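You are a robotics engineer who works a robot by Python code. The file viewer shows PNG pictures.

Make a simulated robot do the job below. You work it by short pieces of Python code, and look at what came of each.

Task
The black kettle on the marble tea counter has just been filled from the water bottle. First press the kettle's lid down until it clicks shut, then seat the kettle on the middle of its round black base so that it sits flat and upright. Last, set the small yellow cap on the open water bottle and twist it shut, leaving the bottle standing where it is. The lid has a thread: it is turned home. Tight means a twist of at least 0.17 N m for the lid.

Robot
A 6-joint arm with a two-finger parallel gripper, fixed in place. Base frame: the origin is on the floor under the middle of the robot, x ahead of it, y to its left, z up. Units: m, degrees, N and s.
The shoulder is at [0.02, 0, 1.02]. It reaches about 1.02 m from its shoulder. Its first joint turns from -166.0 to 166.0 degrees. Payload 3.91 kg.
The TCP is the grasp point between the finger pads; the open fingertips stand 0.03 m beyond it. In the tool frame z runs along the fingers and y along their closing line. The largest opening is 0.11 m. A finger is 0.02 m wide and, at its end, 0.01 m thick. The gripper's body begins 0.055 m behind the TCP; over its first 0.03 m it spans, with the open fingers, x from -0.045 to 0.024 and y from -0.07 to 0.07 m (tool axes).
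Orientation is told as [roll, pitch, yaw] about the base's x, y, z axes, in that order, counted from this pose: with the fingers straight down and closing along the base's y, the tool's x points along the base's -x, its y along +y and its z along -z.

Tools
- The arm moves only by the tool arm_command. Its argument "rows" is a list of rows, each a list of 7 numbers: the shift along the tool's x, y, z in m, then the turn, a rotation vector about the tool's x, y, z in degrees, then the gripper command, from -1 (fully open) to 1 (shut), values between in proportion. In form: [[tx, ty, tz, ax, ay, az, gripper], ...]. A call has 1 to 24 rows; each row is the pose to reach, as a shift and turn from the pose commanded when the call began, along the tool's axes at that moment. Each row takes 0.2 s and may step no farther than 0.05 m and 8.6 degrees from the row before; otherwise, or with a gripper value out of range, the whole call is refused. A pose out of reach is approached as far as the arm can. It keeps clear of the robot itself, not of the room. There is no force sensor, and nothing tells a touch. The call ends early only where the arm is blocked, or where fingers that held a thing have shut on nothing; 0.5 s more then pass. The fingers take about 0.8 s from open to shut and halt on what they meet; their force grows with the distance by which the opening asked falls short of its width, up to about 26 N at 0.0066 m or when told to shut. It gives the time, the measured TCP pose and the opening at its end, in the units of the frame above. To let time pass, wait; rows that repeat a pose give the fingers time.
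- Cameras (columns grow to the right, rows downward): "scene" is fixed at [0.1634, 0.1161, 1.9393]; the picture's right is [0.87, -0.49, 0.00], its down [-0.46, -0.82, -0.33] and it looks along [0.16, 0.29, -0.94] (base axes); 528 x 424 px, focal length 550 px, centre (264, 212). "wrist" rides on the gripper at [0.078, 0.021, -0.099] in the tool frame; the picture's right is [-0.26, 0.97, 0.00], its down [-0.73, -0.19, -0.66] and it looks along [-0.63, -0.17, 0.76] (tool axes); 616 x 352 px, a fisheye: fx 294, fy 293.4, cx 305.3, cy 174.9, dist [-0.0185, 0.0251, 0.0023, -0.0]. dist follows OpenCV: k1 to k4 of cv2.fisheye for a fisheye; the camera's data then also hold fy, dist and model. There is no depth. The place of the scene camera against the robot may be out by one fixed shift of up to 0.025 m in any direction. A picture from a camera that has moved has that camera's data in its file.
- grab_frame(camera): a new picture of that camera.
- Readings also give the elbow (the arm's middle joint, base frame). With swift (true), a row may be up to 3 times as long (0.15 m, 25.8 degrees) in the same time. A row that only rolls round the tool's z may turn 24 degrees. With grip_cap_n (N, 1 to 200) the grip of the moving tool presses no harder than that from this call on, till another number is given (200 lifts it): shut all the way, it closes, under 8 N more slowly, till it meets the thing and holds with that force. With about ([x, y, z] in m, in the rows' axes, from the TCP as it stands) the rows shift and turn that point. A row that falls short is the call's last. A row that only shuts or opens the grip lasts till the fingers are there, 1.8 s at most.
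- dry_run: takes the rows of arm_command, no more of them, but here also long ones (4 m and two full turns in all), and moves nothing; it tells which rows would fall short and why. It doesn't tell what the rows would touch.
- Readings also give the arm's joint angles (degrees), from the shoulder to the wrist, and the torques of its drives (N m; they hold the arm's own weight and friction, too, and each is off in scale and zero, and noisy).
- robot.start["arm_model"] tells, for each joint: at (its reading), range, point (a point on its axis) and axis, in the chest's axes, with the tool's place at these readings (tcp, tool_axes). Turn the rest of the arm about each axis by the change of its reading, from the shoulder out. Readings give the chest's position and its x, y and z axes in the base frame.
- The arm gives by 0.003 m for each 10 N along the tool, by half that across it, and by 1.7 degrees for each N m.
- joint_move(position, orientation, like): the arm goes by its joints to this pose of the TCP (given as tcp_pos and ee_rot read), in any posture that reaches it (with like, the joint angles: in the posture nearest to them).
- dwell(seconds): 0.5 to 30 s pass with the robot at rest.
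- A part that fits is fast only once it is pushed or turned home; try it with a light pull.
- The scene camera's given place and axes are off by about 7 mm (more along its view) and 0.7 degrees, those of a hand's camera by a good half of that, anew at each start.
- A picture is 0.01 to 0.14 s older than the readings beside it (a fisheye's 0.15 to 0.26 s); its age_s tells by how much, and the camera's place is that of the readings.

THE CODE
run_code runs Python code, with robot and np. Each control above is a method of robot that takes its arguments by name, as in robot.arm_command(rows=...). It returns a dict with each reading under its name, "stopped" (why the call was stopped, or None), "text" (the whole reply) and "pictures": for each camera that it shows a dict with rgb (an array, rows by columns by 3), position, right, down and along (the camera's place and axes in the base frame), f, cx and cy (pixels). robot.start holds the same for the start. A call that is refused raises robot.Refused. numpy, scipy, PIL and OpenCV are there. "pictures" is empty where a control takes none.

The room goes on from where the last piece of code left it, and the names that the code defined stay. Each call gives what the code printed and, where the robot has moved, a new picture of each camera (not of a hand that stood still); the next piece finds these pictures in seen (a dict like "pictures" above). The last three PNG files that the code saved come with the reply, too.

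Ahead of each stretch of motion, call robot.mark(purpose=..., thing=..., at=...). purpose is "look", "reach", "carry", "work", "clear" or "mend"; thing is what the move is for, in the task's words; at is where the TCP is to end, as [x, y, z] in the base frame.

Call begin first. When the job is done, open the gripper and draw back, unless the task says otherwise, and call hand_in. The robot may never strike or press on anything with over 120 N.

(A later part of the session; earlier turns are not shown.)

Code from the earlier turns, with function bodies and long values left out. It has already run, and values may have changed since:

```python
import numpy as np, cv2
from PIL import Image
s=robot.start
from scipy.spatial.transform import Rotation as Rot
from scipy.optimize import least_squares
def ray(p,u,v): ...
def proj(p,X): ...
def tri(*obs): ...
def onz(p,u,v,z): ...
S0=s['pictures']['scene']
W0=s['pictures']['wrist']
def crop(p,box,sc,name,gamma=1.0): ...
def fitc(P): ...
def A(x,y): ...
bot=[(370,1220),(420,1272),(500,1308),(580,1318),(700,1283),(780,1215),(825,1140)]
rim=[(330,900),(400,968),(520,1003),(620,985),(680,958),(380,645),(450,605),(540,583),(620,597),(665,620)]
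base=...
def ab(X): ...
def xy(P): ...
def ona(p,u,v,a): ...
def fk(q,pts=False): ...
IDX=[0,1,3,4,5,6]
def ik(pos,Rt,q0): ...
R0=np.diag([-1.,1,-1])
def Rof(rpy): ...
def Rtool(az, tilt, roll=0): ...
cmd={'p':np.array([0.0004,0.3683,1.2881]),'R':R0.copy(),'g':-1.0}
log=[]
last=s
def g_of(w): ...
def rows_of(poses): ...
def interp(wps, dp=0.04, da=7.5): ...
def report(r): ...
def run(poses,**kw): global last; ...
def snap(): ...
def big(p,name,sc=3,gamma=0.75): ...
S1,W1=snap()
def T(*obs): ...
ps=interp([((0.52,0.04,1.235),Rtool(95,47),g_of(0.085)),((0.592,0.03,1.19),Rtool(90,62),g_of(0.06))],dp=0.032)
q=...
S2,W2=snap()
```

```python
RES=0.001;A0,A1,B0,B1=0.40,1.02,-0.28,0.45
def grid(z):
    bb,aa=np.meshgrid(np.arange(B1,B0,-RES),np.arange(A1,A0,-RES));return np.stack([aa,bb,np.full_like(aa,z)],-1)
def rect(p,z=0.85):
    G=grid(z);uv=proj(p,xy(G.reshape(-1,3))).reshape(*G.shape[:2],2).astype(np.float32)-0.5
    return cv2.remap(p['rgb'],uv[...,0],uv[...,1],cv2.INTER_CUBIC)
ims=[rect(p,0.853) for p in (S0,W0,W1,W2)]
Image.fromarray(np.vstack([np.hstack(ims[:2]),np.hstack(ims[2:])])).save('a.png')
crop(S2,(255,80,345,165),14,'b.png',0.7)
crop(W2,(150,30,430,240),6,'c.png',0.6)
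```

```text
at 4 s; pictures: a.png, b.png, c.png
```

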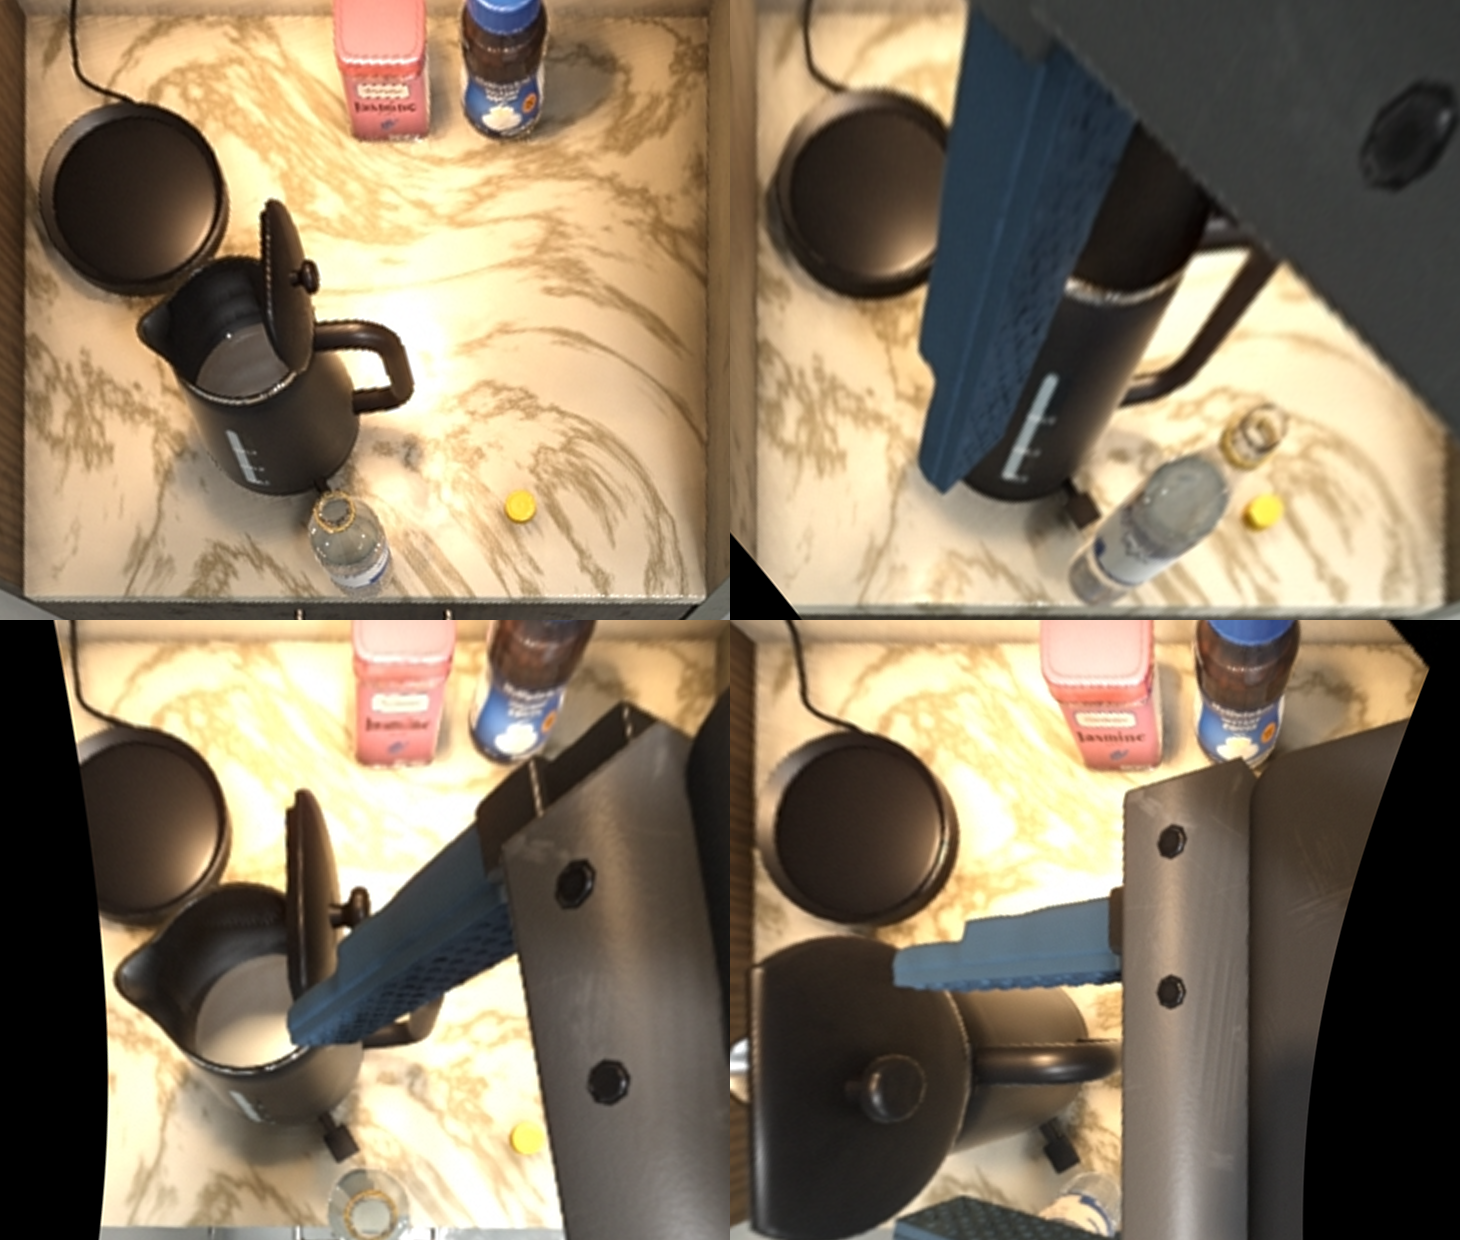

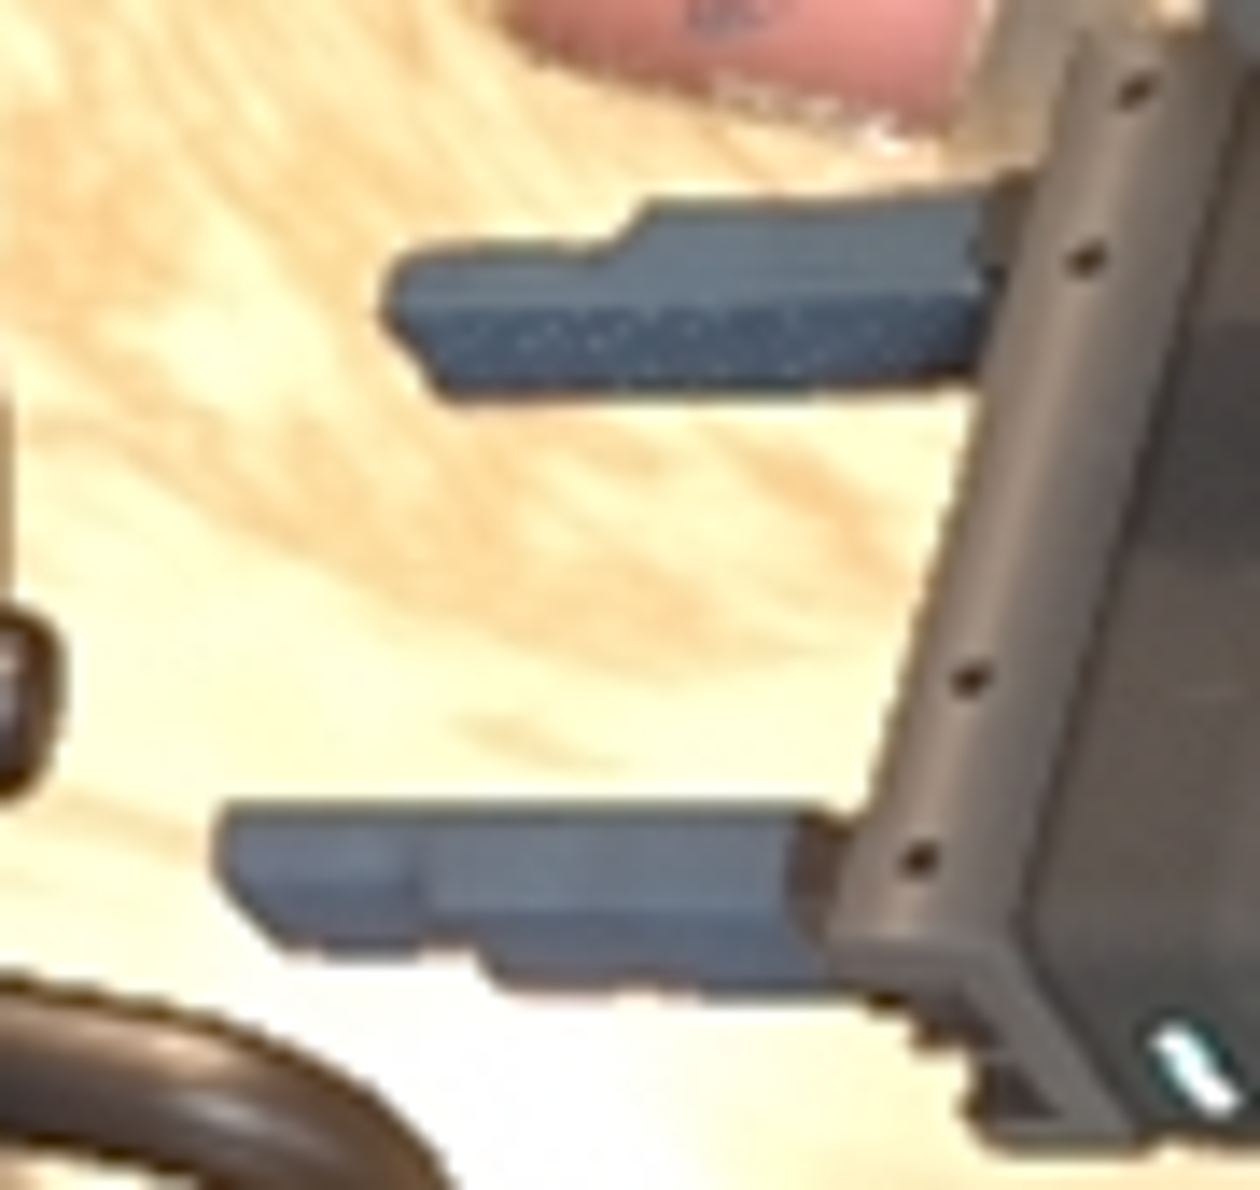

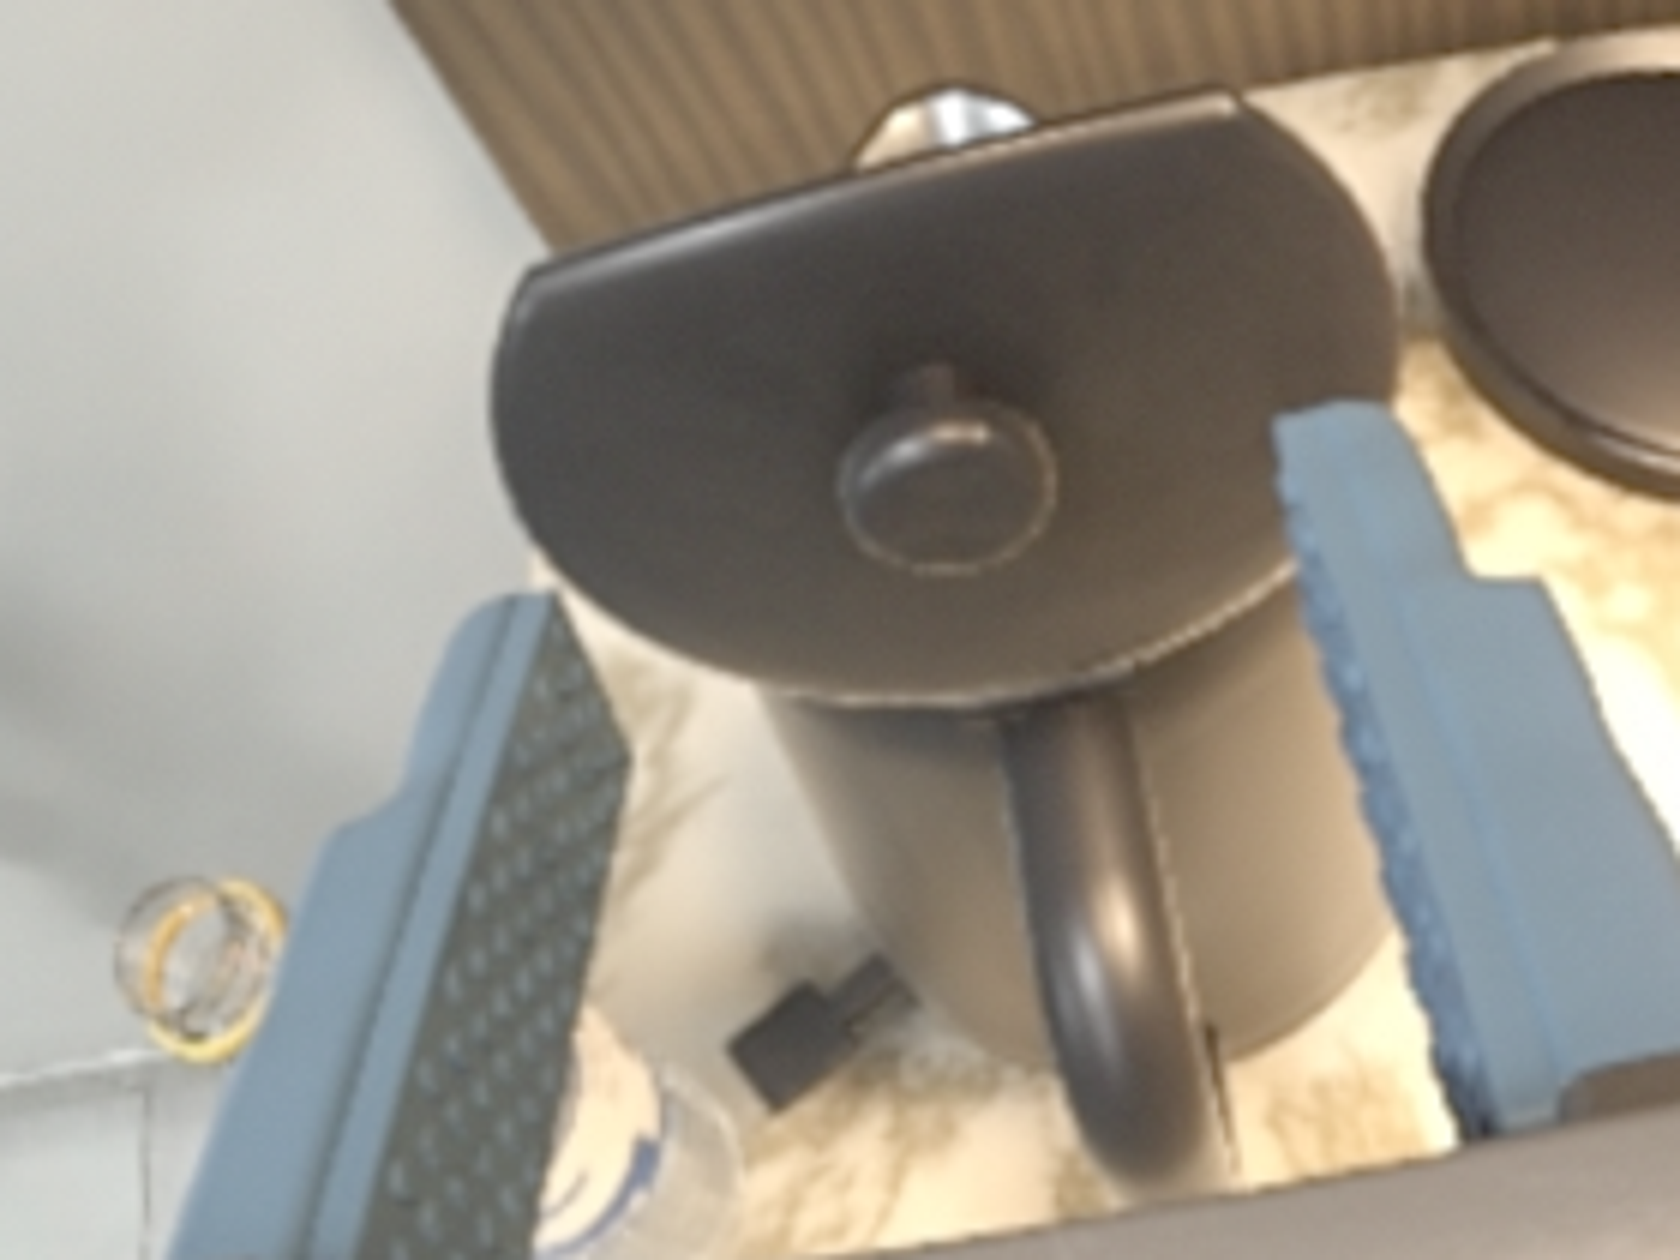

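```python
def hp(im):
    g=np.log(im[...,2].astype(np.float32)+im[...,1]*0.5+20).astype(np.float32)
    return cv2.GaussianBlur(g,(0,0),1.8)-cv2.GaussianBlur(g,(0,0),9)
def marb(im):
    f=im.astype(int);m=(f[...,0]>135)&(f[...,1]>0.70*f[...,0])&(f[...,2]>0.33*f[...,0])&(f[...,2]<=f[...,0]+3)
    return m
def match(Sref,Wv,Sraw,Wraw,z,h=22,sr=18,thr=0.72):
    a=rect(Sref,z);b=rect(Wv,z);G=grid(z)
    inside=(G[...,0]>0.435)&(G[...,0]<0.99)&(G[...,1]>-0.245)&(G[...,1]<0.415)
    ma=marb(a)&inside;mb=marb(b);ha,hb=hp(a),hp(b);out=[]
    for i in range(h+sr,a.shape[0]-h-sr,22):
        for j in range(h+sr,a.shape[1]-h-sr,22):
            if ma[i-h-5:i+h+6,j-h-5:j+h+6].mean()<0.985: continue
            t=ha[i-h:i+h+1,j-h:j+h+1]
            if t.std()<0.02: continue
            m=cv2.matchTemplate(hb[i-h-sr:i+h+sr+1,j-h-sr:j+h+sr+1],t,cv2.TM_CCOEFF_NORMED)
            y,x=np.unravel_index(m.argmax(),m.shape)
            if m[y,x]<thr or min(x,y)==0 or max(x,y)==2*sr: continue
            ii,jj=i+y-sr,j+x-sr
            if mb[max(ii-h-5,0):ii+h+6,max(jj-h-5,0):jj+h+6].mean()<0.985: continue
            H=np.array([[m[y+1,x]+m[y-1,x]-2*m[y,x],(m[y+1,x+1]+m[y-1,x-1]-m[y+1,x-1]-m[y-1,x+1])/4],[0,m[y,x+1]+m[y,x-1]-2*m[y,x]]]);H[1,0]=H[0,1]
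            if np.linalg.eigvalsh(H).max()>-0.012: continue
            d=-np.linalg.solve(H,[(m[y+1,x]-m[y-1,x])/2,(m[y,x+1]-m[y,x-1])/2])
            Pb=G[ii,jj]-np.r_[d*RES,0]
            out.append((proj(Sref,xy(G[i,j]))[0],proj(Wv,xy(Pb))[0]))
    return out
views={0:(W0,s),1:(W1,log[0]),2:(W2,log[1])}
def adj(p,dt,rv):
    q=dict(p);Rm=Rot.from_rotvec(rv).as_matrix()
    q['position']=np.array(p['position'])+dt
    for k in('right','down','along'): q[k]=Rm@np.array(p[k])
    return q
def wcal(p,r,x,e=np.zeros(6)):
    Rt=Rof(r['ee_rot']);return adj(p,Rt@x[6:9]+e[:3],Rt@x[9:12]+e[3:])
def scal(p,x): return adj(p,x[:3],x[3:6])
M={k:match(S0,v[0],S0,v[0],0.853) for k,v in views.items()}
print({k:len(m) for k,m in M.items()})
feats={'cap':{'s':(200+1110/9,200+472/9),0:(300+138/6,80+641/6),1:(295+637/9,95+1090/9)},
 'ring':{'s':(200+321/9,200+280/9),0:(300+295/6,80+676/6),1:(295+245/9,95+369/9),2:(150+217/6,30+970/6)},
 'knob':{'s':A(808,702),1:(340+968/7,890/7),2:(150+947/6,30+485/6)},
 'lev1':{1:(295+500/9,95+198/9),2:(150+727/6,30+1046/6)},
 'gauge':{'s':A(415,1072),0:(300+708/6,80+436/6),1:(340+320/7,422/7)}}
tips=[(2,(242.2,129.2),(1,-.03)),(2,(255.3,155.8),(-1,-.03)),(2,(362.3,100),(1,.03)),(0,(202,140.3),(1,-.055)),(0,(216,163.3),(-1,-.055)),(0,(412.5,91),(1,.055)),(0,(414.3,124.3),(-1,.055))]
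stips=[(2,(282.4,102.3),(1,.03)),(2,(286.9,108.8),(-1,.03)),(2,(270.9,137.3),(1,-.03))]
def BA(x0=None):
    ks=list(views);fn=list(feats)
    X0=[tri(*[(S0 if k=='s' else views[k][0],*uv) for k,uv in feats[n].items()])[0] for n in fn]
    n0=15+6*len(ks)
    def res(x,parts=False):
        Sc=scal(S0,x);E={k:x[15+6*i:21+6*i] for i,k in enumerate(ks)};Wc={k:wcal(*views[k],x,E[k]) for k in ks};o={}
        for k in ks:
            if not M.get(k): continue
            us=np.array([m[0] for m in M[k]]);uw=np.array([m[1] for m in M[k]])
            d=np.outer((us[:,0]-264)/Sc['f'],Sc['right'])+np.outer((us[:,1]-212)/Sc['f'],Sc['down'])+Sc['along']
            P=Sc['position']+d*((x[12]-Sc['position'][2])/d[:,2])[:,None]
            o['m%s'%k]=((proj(Wc[k],P)-uw)/0.5).ravel()
        for i,n in enumerate(fn):
            X=x[n0+3*i:n0+3*i+3]
            o[n]=np.concatenate([(proj(Sc if k=='s' else Wc[k],X)[0]-uv)/0.5 for k,uv in feats[n].items()])
        t=[]
        for k,uv,(sx,y) in tips:
            r=views[k][1];X=np.array(r['tcp_pos'])+Rof(r['ee_rot'])@[sx*x[13],y,x[14]]
            t.append((proj(wcal(*views[k],x),X)[0]-uv)/1.5)
        o['tips']=np.concatenate(t);t=[]
        for k,uv,(sx,y) in stips:
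            r=views[k][1];X=np.array(r['tcp_pos'])+E[k][:3]+Rof(r['ee_rot'])@[sx*x[13],y,x[14]]
            t.append((proj(Sc,X)[0]-uv)/0.7)
        o['stips']=np.concatenate(t)
        o['prior']=np.r_[x[:3]/0.015,x[3:6]/0.01,x[6:9]/0.003,x[9:12]/0.006,(x[13]-.01)/.002,(x[14]-.03)/.001]
        o['e']=np.concatenate([np.r_[E[k][:3]/0.0007,E[k][3:]/0.002] for k in ks])
        return o if parts else np.concatenate(list(o.values()))
    xi=np.r_[np.zeros(12),0.853,0.01,0.03,np.zeros(6*len(ks)),np.ravel(X0)]
    r=least_squares(res,xi,loss='soft_l1',f_scale=1.5,x_scale=0.003);x=r.x
    sd=np.sqrt(np.diag(np.linalg.inv(r.jac.T@r.jac)))
    for k,v in res(x,True).items(): print(k,round(float(np.sqrt((v**2).mean())),2),end='; ')
    print('\nscene',x[:3],np.degrees(x[3:6]),'\nwrist',x[6:9],np.degrees(x[9:12]),'sd',sd[6:9],'\nz',x[12:15],sd[12:15])
    for i,n in enumerate(fn): print(n,ab(x[n0+3*i:n0+3*i+3]),sd[n0+3*i:n0+3*i+3])
    return x,scal(S0,x),{k:wcal(*views[k],x,x[15+6*i:21+6*i]) for i,k in enumerate(ks)}
xc,Sc,Wc=BA()
print(xc[15:33].reshape(3,6))
```

```text
{0: 35, 1: 36, 2: 24}
m0 0.35; m1 0.79; m2 0.22; cap 0.19; ring 0.44; knob 0.89; lev1 0.53; gauge 0.47; tips 0.7; stips 0.97; prior 0.6; e 0.46; 
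scene [-0.0052 -0.0067 -0.0081] [ 0.0193 -0.035   0.1599] 
wrist [-0.0039 -0.0003  0.0033] [ 0.222   0.1853 -0.1751] sd [0.0006 0.0005 0.0012] 
z [0.8578 0.009  0.0296] [0.0019 0.0004 0.001 ]
cap [ 0.4999 -0.0693  0.8659] [0.0017 0.0014 0.0029]
ring [0.4402 0.0863 1.0559] [0.0009 0.0009 0.0013]
knob [0.5905 0.0942 1.1341] [0.0009 0.0009 0.0013]
lev1 [0.476  0.1133 0.8787] [0.0014 0.0013 0.0036]
gauge [0.5244 0.1836 1.0032] [0.0009 0.0011 0.0019]
[[ 0.0002  0.0004 -0.0004  0.0005  0.0004  0.0004]
 [-0.0005 -0.0002  0.0004  0.0015  0.0007 -0.0006]
 [ 0.0003 -0.0002  0.0001 -0.001  -0.0003  0.0016]]
at 4 s; pictures: none, as the robot has not moved
```

```python
def B1_(x,y): return (340+x/7,y/7)
def B2_(x,y): return (150+x/6,30+y/6)
def B0_(x,y): return (300+x/6,80+y/6)
def circ3(obs,x0):
    def f(x): return np.array([np.linalg.norm(ab(onz(p,*uv,x[2]))[:2]-x[:2])-x[3] for p,uv in obs])
    r=least_squares(f,x0);return r.x,r.fun.std().round(4)
rim1=[(440,270),(392,380),(390,480),(425,590),(490,685),(880,225),(960,305),(1015,410),(1031,510),(1015,610)]
print('rim',circ3([(Sc,A(*q)) for q in rim]+[(Wc[1],B1_(*q)) for q in rim1]+[(Wc[0],B0_(*q)) for q in [(678,700),(700,640),(760,582),(830,545)]],[.59,.17,1.05,.06]))
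print('bot',circ3([(Sc,A(*q)) for q in bot]+[(Wc[1],B1_(*q)) for q in [(208,620),(250,740),(340,845),(430,893),(500,905)]]+[(Wc[0],B0_(*q)) for q in [(487,295),(520,220),(590,155),(670,125)]]+[(Wc[2],B2_(*q)) for q in [(925,1000),(1000,1055),(1250,1057),(1330,1010),(1385,950)]],[.59,.17,.86,.078]))
def T2(*obs):
    X,e=tri(*[(p,*uv) for p,uv in obs]);return ab(X),e
print('spout',T2((Sc,A(238,705)),(Wc[1],B1_(672,32)),(Wc[2],B2_(950,84))))
print('lid corner far',T2((Sc,A(758,466)),(Wc[1],B1_(1305,700)),(Wc[2],B2_(1232,95))))
print('lid corner near',T2((Sc,A(648,810)),(Wc[1],B1_(705,690)),(Wc[2],B2_(528,275))))
print('h root',T2((Sc,A(775,872)),(Wc[2],B2_(1066,705))))
for n,q in [('top root',(790,838)),('top',(900,848)),('top2',(980,885)),('top3',(1030,945)),('out',(1041,1020)),('out2',(1040,1100)),('bot root',(760,912)),('bot',(870,928)),('bot2',(945,952)),('in',(963,1020)),('in2',(965,1075))]:
    print(n,ona(Sc,*A(*q),0.591))
for q in [(1002,720),(1130,700),(1025,900),(1172,880),(1060,1080),(1205,1050)]:
    print(q,ab(onz(Wc[2],*B2_(*q),1.045)))
print('lid bottom',ona(Wc[2],*B2_(1050,690),0.591))
crop(W2,(375,25,495,125),13,'a.png',0.5)
crop(W0,(465,85,550,175),13,'b.png',0.5)
crop(S0,(235,135,300,205),18,'c.png',0.6)
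```

```text
rim (array([0.5869, 0.1656, 1.0554, 0.0583]), np.float64(0.0006))
bot (array([0.5912, 0.1695, 0.8615, 0.0794]), np.float64(0.0012))
spout (array([0.5903, 0.248 , 1.0505]), [0.001, 0.002, 0.0011])
lid corner far (array([0.631 , 0.1188, 1.1603]), [0.0011, 0.0011, 0.0003])
lid corner near (array([0.5467, 0.1189, 1.1559]), [0.003, 0.0014, 0.0035])
h root (array([0.59  , 0.1065, 1.0416]), [0.0031, 0.0031])
top root [0.591  0.1005 1.0573]
top [0.591  0.0719 1.0679]
top2 [0.591  0.0511 1.0586]
top3 [0.591  0.0371 1.031 ]
out [0.591  0.0322 0.9855]
out2 [0.591  0.03   0.9301]
bot root [0.591  0.1096 1.0077]
bot [0.591  0.0796 1.0157]
bot2 [0.591  0.0593 1.013 ]
in [0.591  0.0534 0.9719]
in2 [0.591  0.0519 0.9338]
(1002, 720) [0.5812 0.1075 1.045 ]
(1130, 700) [0.6021 0.1064 1.045 ]
(1025, 900) [0.5807 0.0762 1.045 ]
(1172, 880) [0.6036 0.0749 1.045 ]
(1060, 1080) [0.5821 0.0468 1.045 ]
(1205, 1050) [0.6042 0.0474 1.045 ]
lid bottom [0.591  0.1037 1.0593]
at 4 s; pictures: a.png, b.png, c.png
```

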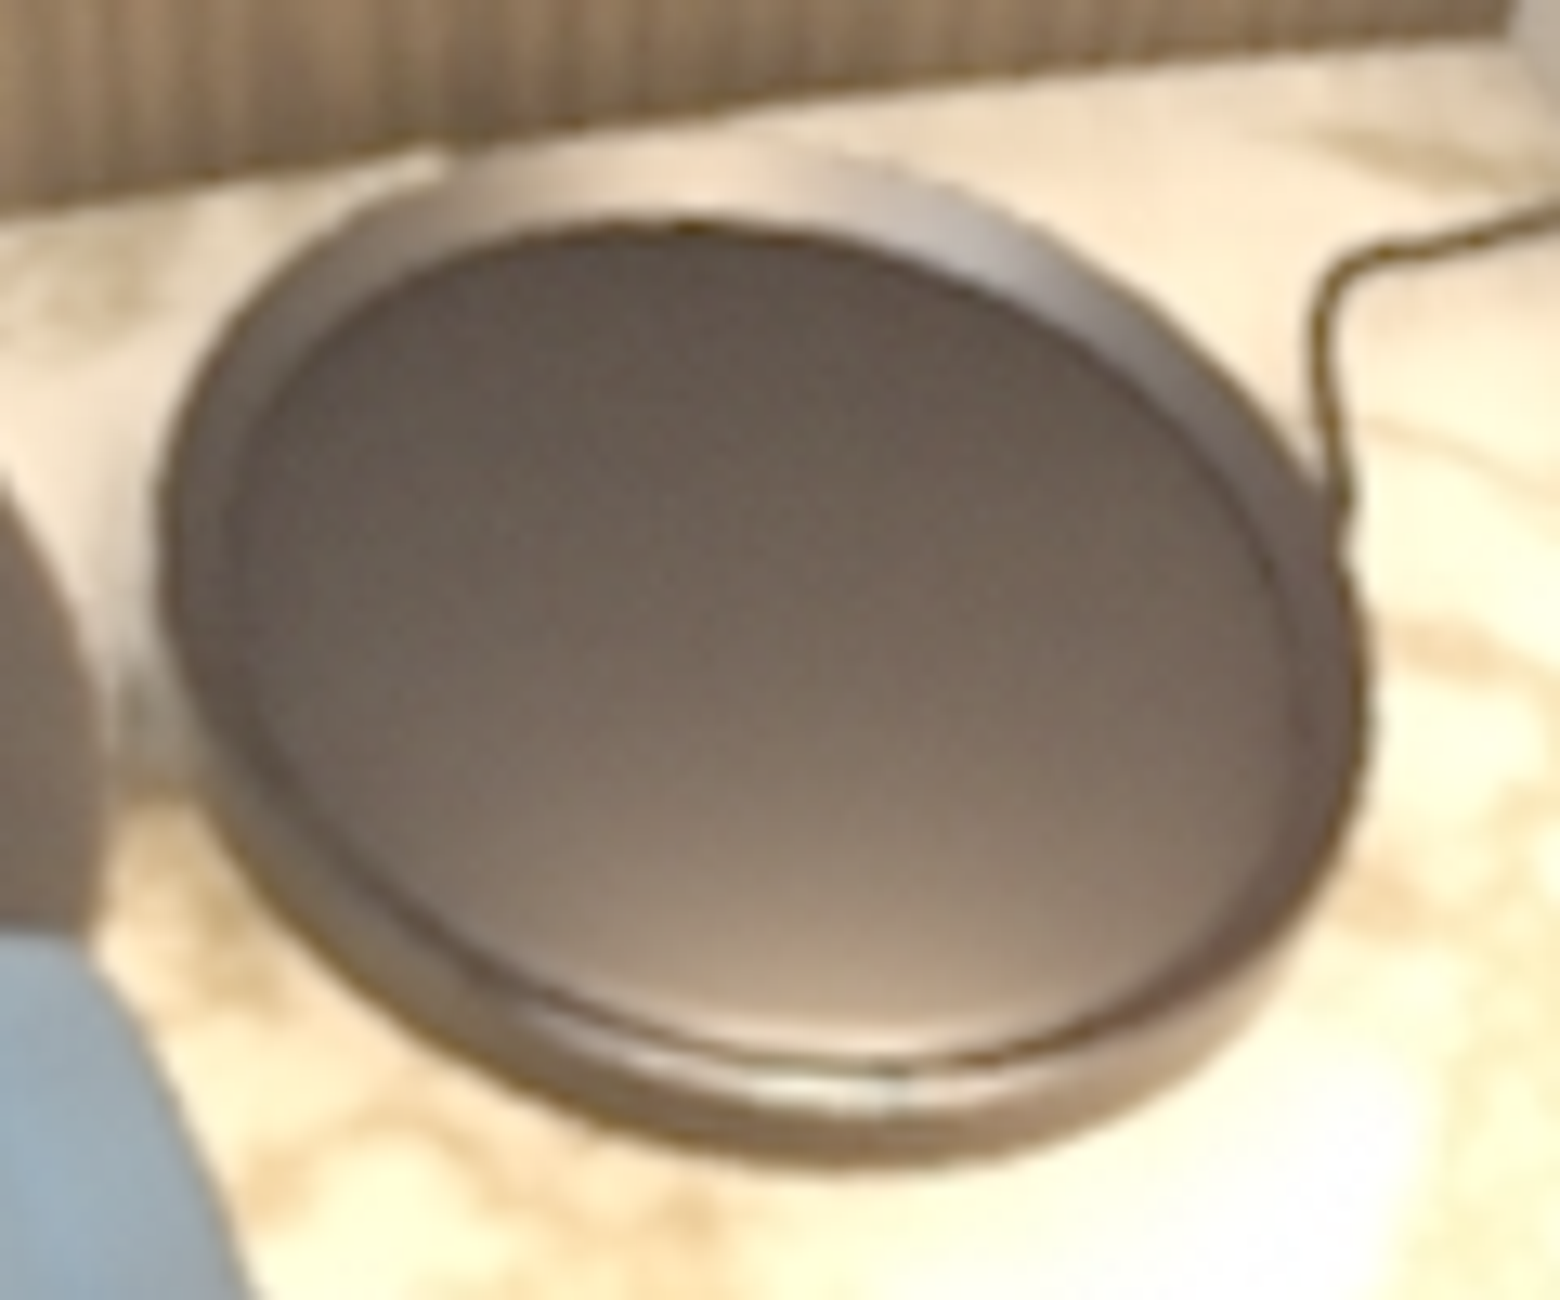

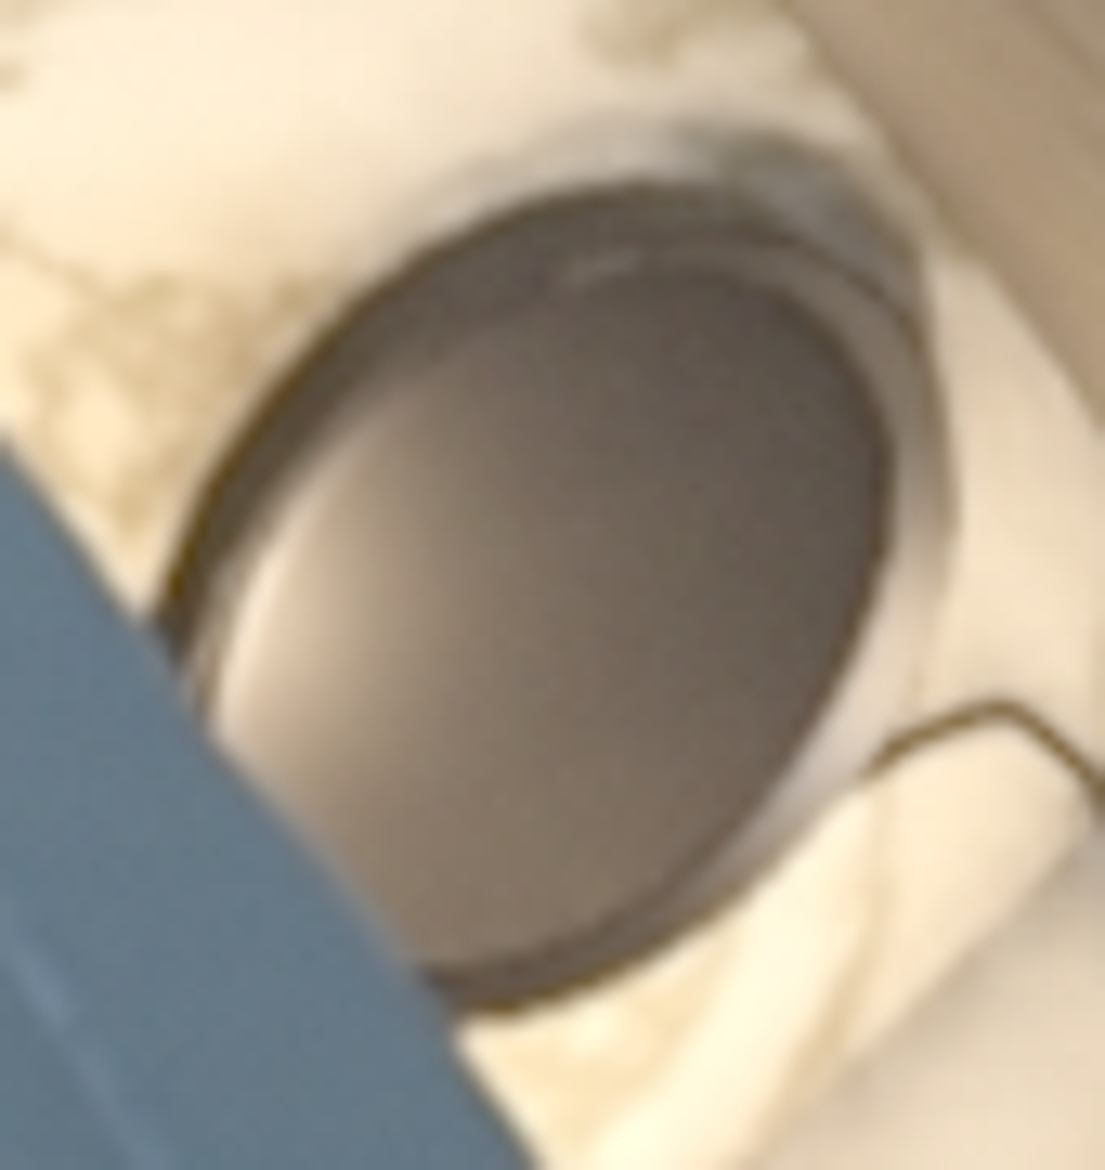

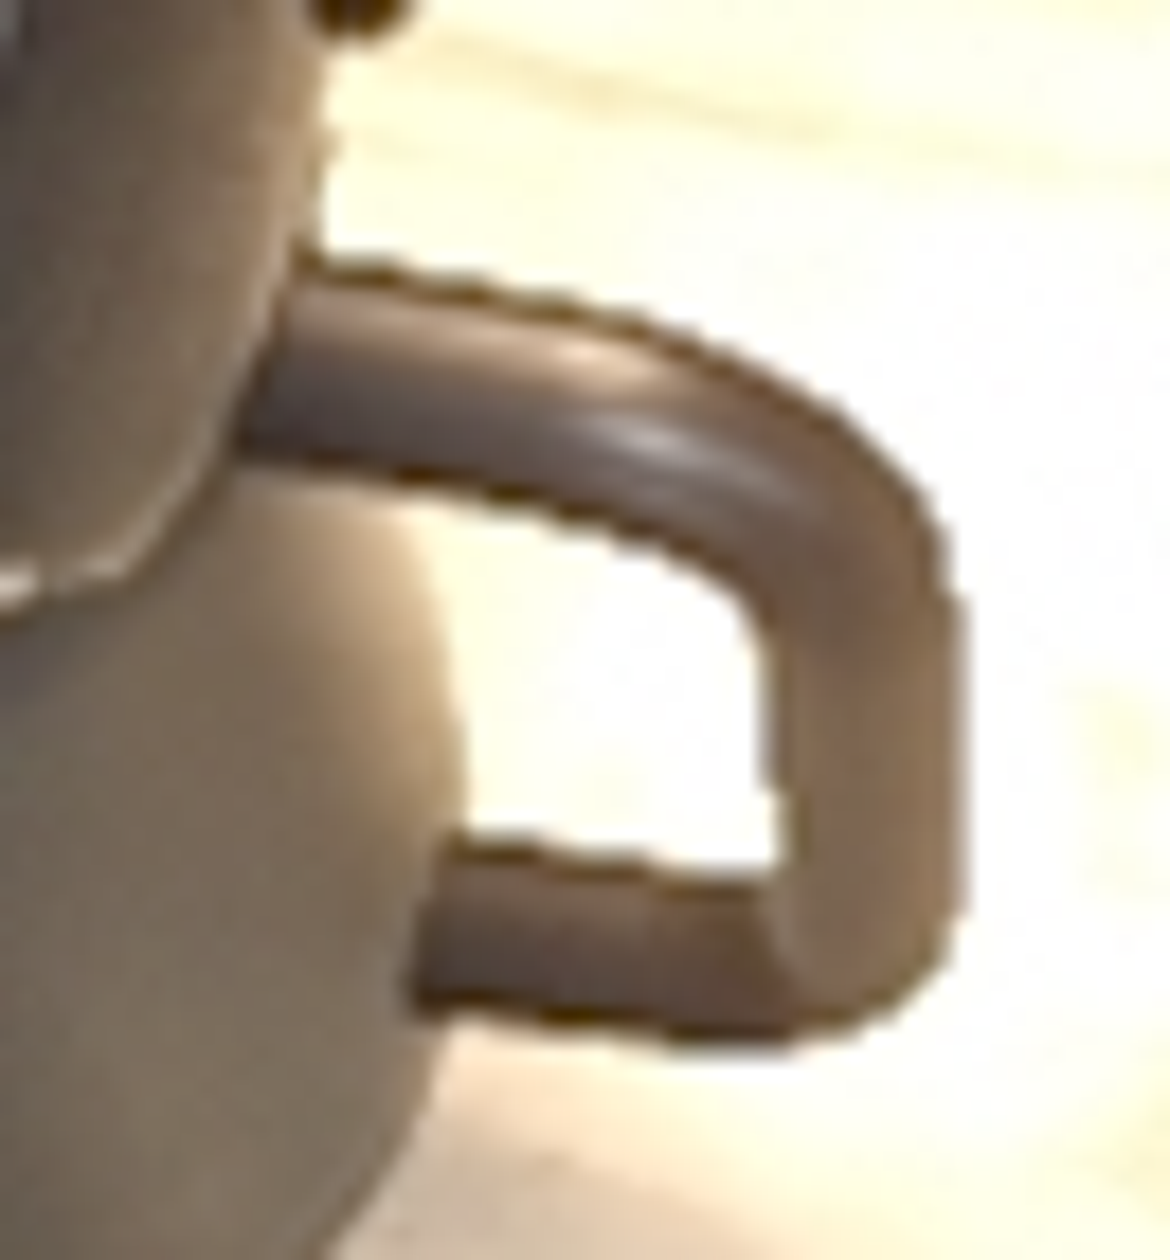

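```python
def Pa(x,y): return (375+x/13,25+y/13)
def Pb(x,y): return (465+x/13,85+y/13)
top=[(Sc,A(*q)) for q in base[:8]]+[(Wc[2],Pa(*q)) for q in [(157,520),(220,330),(330,222),(900,170),(1130,290),(1300,460),(1372,700),(1320,880),(1050,1055),(850,1075),(620,1030)]]+[(Wc[0],Pb(*q)) for q in [(800,240),(910,325),(955,500),(850,795),(720,920),(520,1020)]]+[(Wc[1],B1_(*q)) for q in [(1417,250),(1380,360),(1310,420),(1220,438),(1080,405),(960,280),(890,100)]]
print('base top rim',circ3(top,[.8,.31,.88,.09]))
inn=[(Sc,A(*q)) for q in [(110,370),(150,270),(250,183),(380,153),(500,180),(580,260)]]+[(Wc[2],Pa(*q)) for q in [(235,520),(310,360),(450,260),(680,218),(900,255),(1120,370),(1270,560)]]+[(Wc[0],Pb(*q)) for q in [(780,285),(860,360),(895,480),(860,640),(770,800),(600,930)]]+[(Wc[1],B1_(*q)) for q in [(1290,5),(1345,95),(1378,200)]]
print('base floor',circ3(inn,[.8,.31,.88,.09]))
def jac(q):
    p,Rt,P=fk(q,True);J=np.zeros((6,7))
    for i in IDX:
        d=np.array(q,float);d[i]+=0.01;p2,R2=fk(d)
        J[:3,i]=(p2-p)/np.radians(.01);J[3:,i]=Rot.from_matrix(R2@Rt.T).as_rotvec()/np.radians(.01)
    return J
def lidpose(th,tilt,al,nrm):
    t=np.radians(th);u=np.array([0,np.cos(t),np.sin(t)]);n=np.array([0,-np.sin(t),np.cos(t)])
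    R_=Rtool(90,tilt);tip=np.array([0.5905,0.108,1.053])+al*u+(nrm+0.009*abs(np.sin(np.radians(th-tilt))))*n
    return tip-0.03*ab(R_[:,2]),R_
g=g_of(0.036)
wps=[(*lidpose(81,62,0.098,0.045),g_of(0.048)),(*lidpose(81,62,0.09,0.028),g)]
for th,tl in [(81,62),(72,60),(62,57),(52,54),(42,51),(32,48),(23,45),(15,42),(9,40),(5,40),(2,40),(0,40)]:
    wps.append((*lidpose(th,tl,0.087+0.005*(81-th)/81,0.010),g))
ps=interp(wps)
for p in ps: print(ab(p[0]))
print(robot.dry_run(rows=rows_of(ps))['text'])
robot.mark(purpose='work',thing="kettle's lid",at=list(map(float,ps[-1][0])))
r=run(ps)
S3,W3=snap();big(W3,'w.png',gamma=.6);crop(S3,(140,30,340,230),7,'s.png',0.6)
```

```text
base top rim (array([0.7968, 0.3084, 0.8811, 0.0886]), np.float64(0.0012))
base floor (array([0.7981, 0.3069, 0.872 , 0.0797]), np.float64(0.001))
[0.5905 0.0495 1.1714]
[0.5905 0.065  1.1608]
[0.5905 0.0824 1.155 ]
[0.5905 0.0978 1.1549]
[0.5905 0.1147 1.1523]
[0.5905 0.1303 1.147 ]
[0.5905 0.1435 1.1402]
[0.5905 0.1554 1.1314]
[0.5905 0.1649 1.1219]
[0.5905 0.1723 1.1125]
[0.5905 0.1767 1.1047]
[0.5905 0.1787 1.0991]
[0.5905 0.18   1.0947]
[0.5905 0.1807 1.0918]
every row is in reach
t 7.3 stopped None tcp(ab) [0.591  0.181  1.0938] cmd [0.5905 0.1807 1.0918] roterr(tool) [-0.04  0.3  -0.3 ] w 0.036
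  q [-51.2, 32.9, 0.0, 73.0, 41.9, 73.9, 83.9] tau [0.06, -14.35, -0.7, -6.11, -0.12, -0.14, -0.08]
at 7 s; pictures: scene, wrist, w.png, s.png
```

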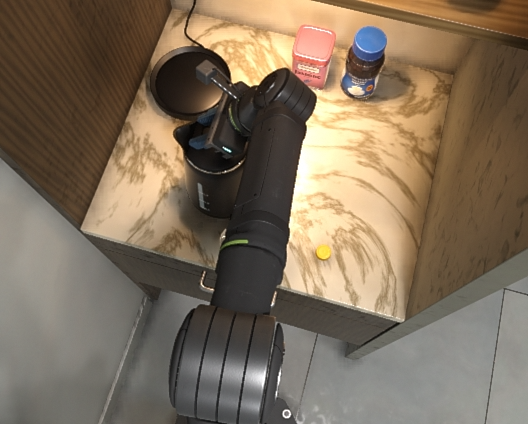

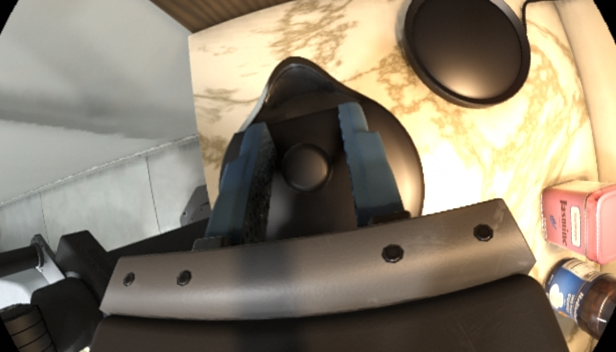

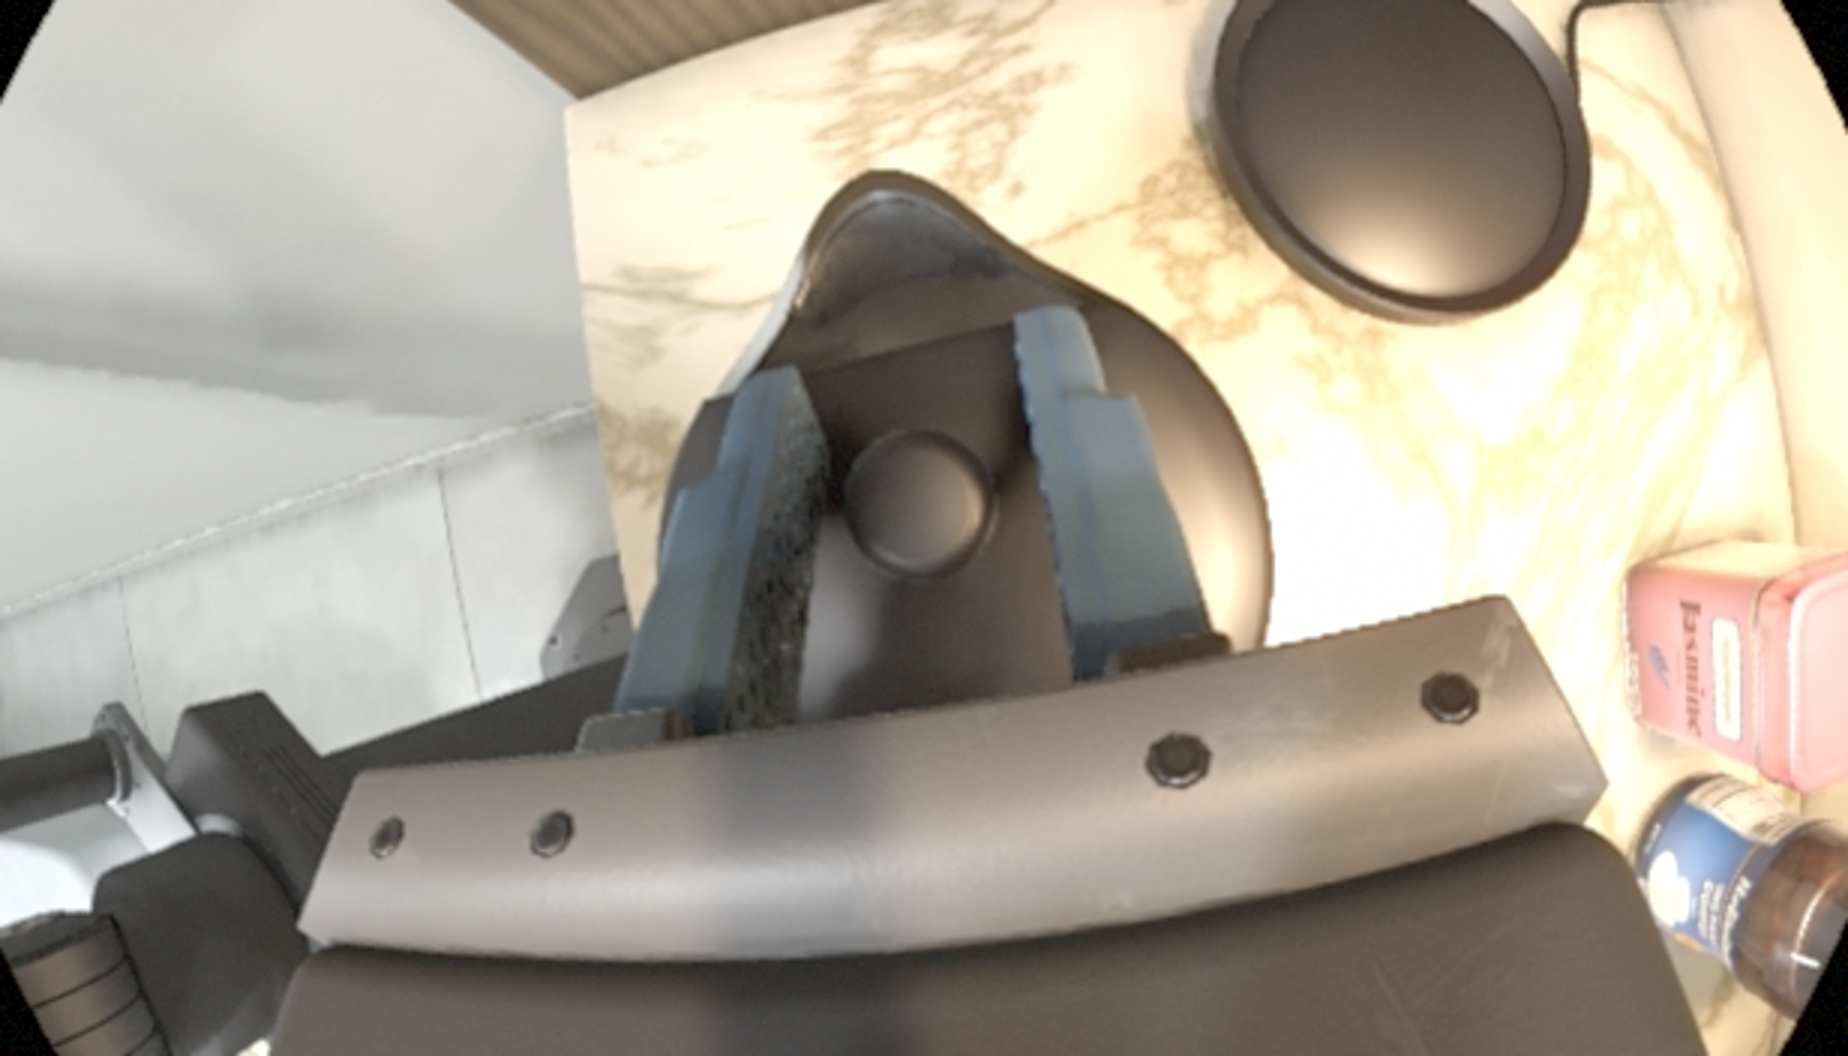

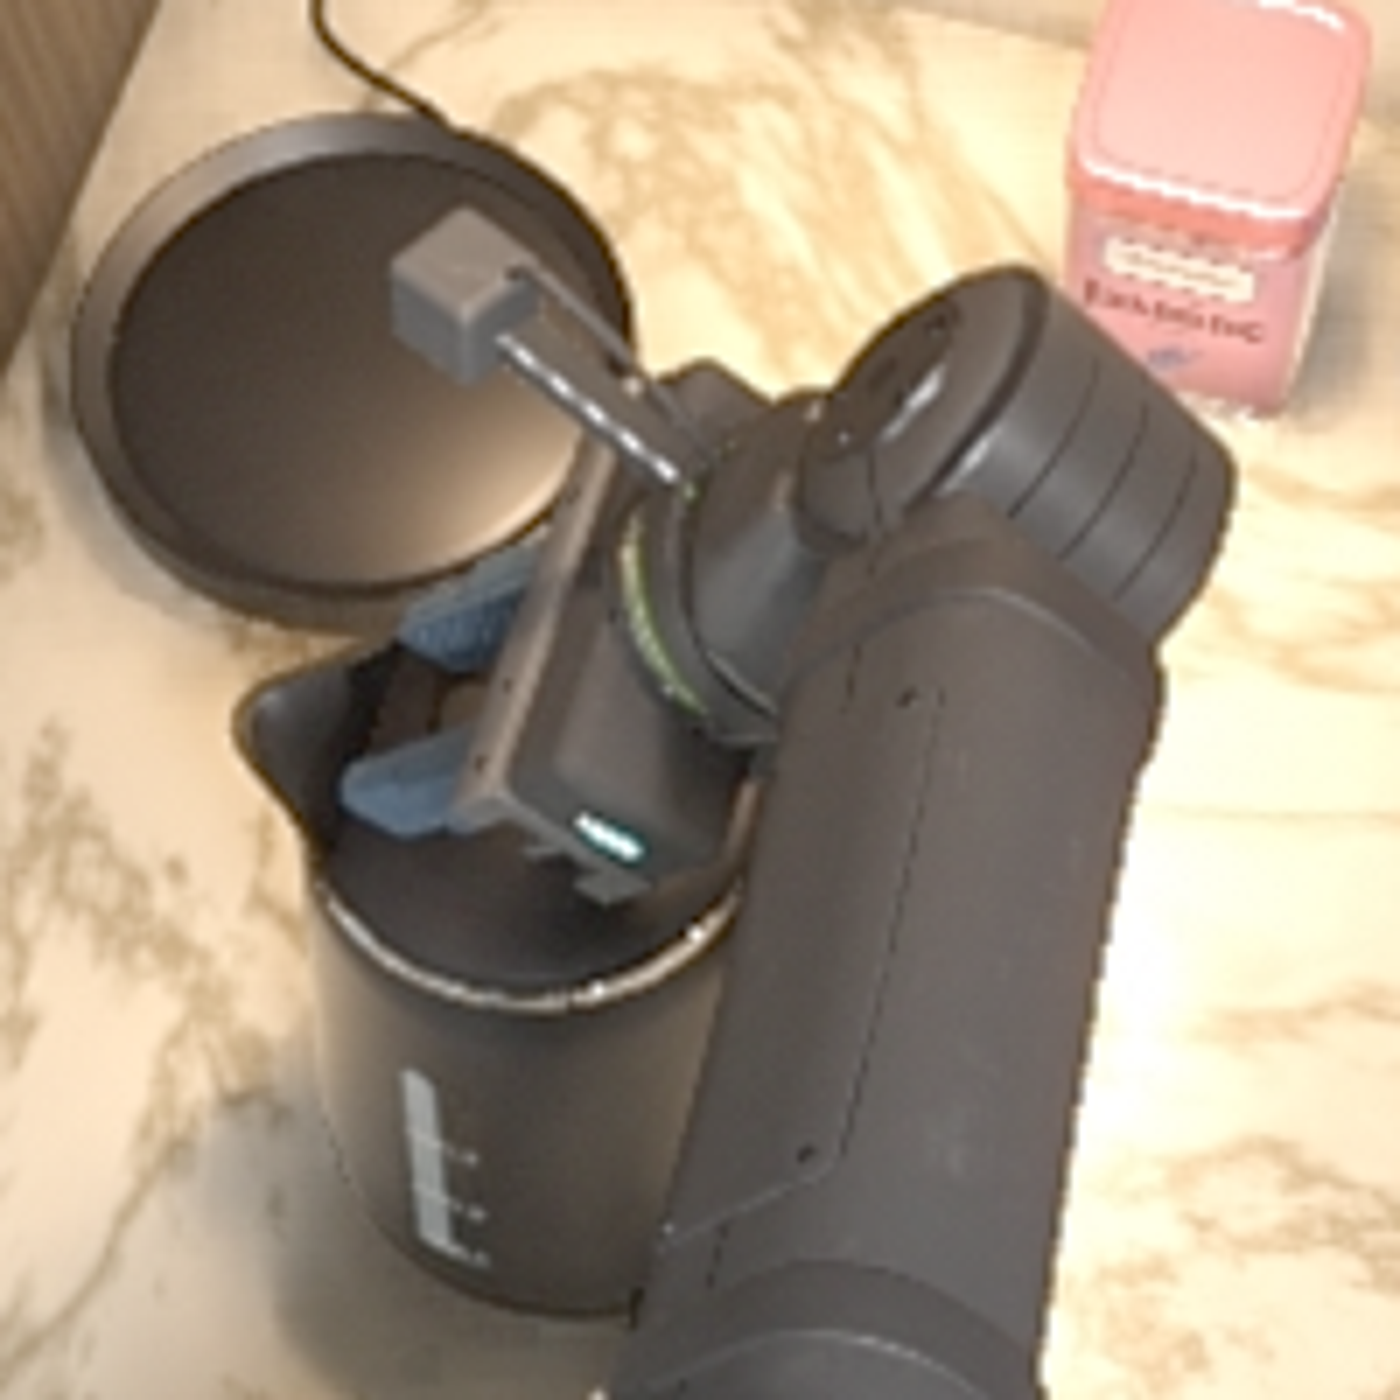

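```python
P=ab(cmd['p'])
r=run(interp([(P+[0,0,-0.005],None,None,0.002)]))
S4,W4=snap();big(W4,'w.png',gamma=.6)
```

```text
t 8.2 stopped None tcp(ab) [0.5907 0.1817 1.0929] cmd [0.5905 0.1807 1.0868] roterr(tool) [ 0.06  0.7  -0.08] w 0.036
  q [-51.1, 33.1, 0.0, 73.0, 42.4, 74.0, 83.8] tau [2.4, -8.36, -0.34, -2.21, -2.79, -0.69, -0.58]
at 8 s; pictures: scene, wrist, w.png
```

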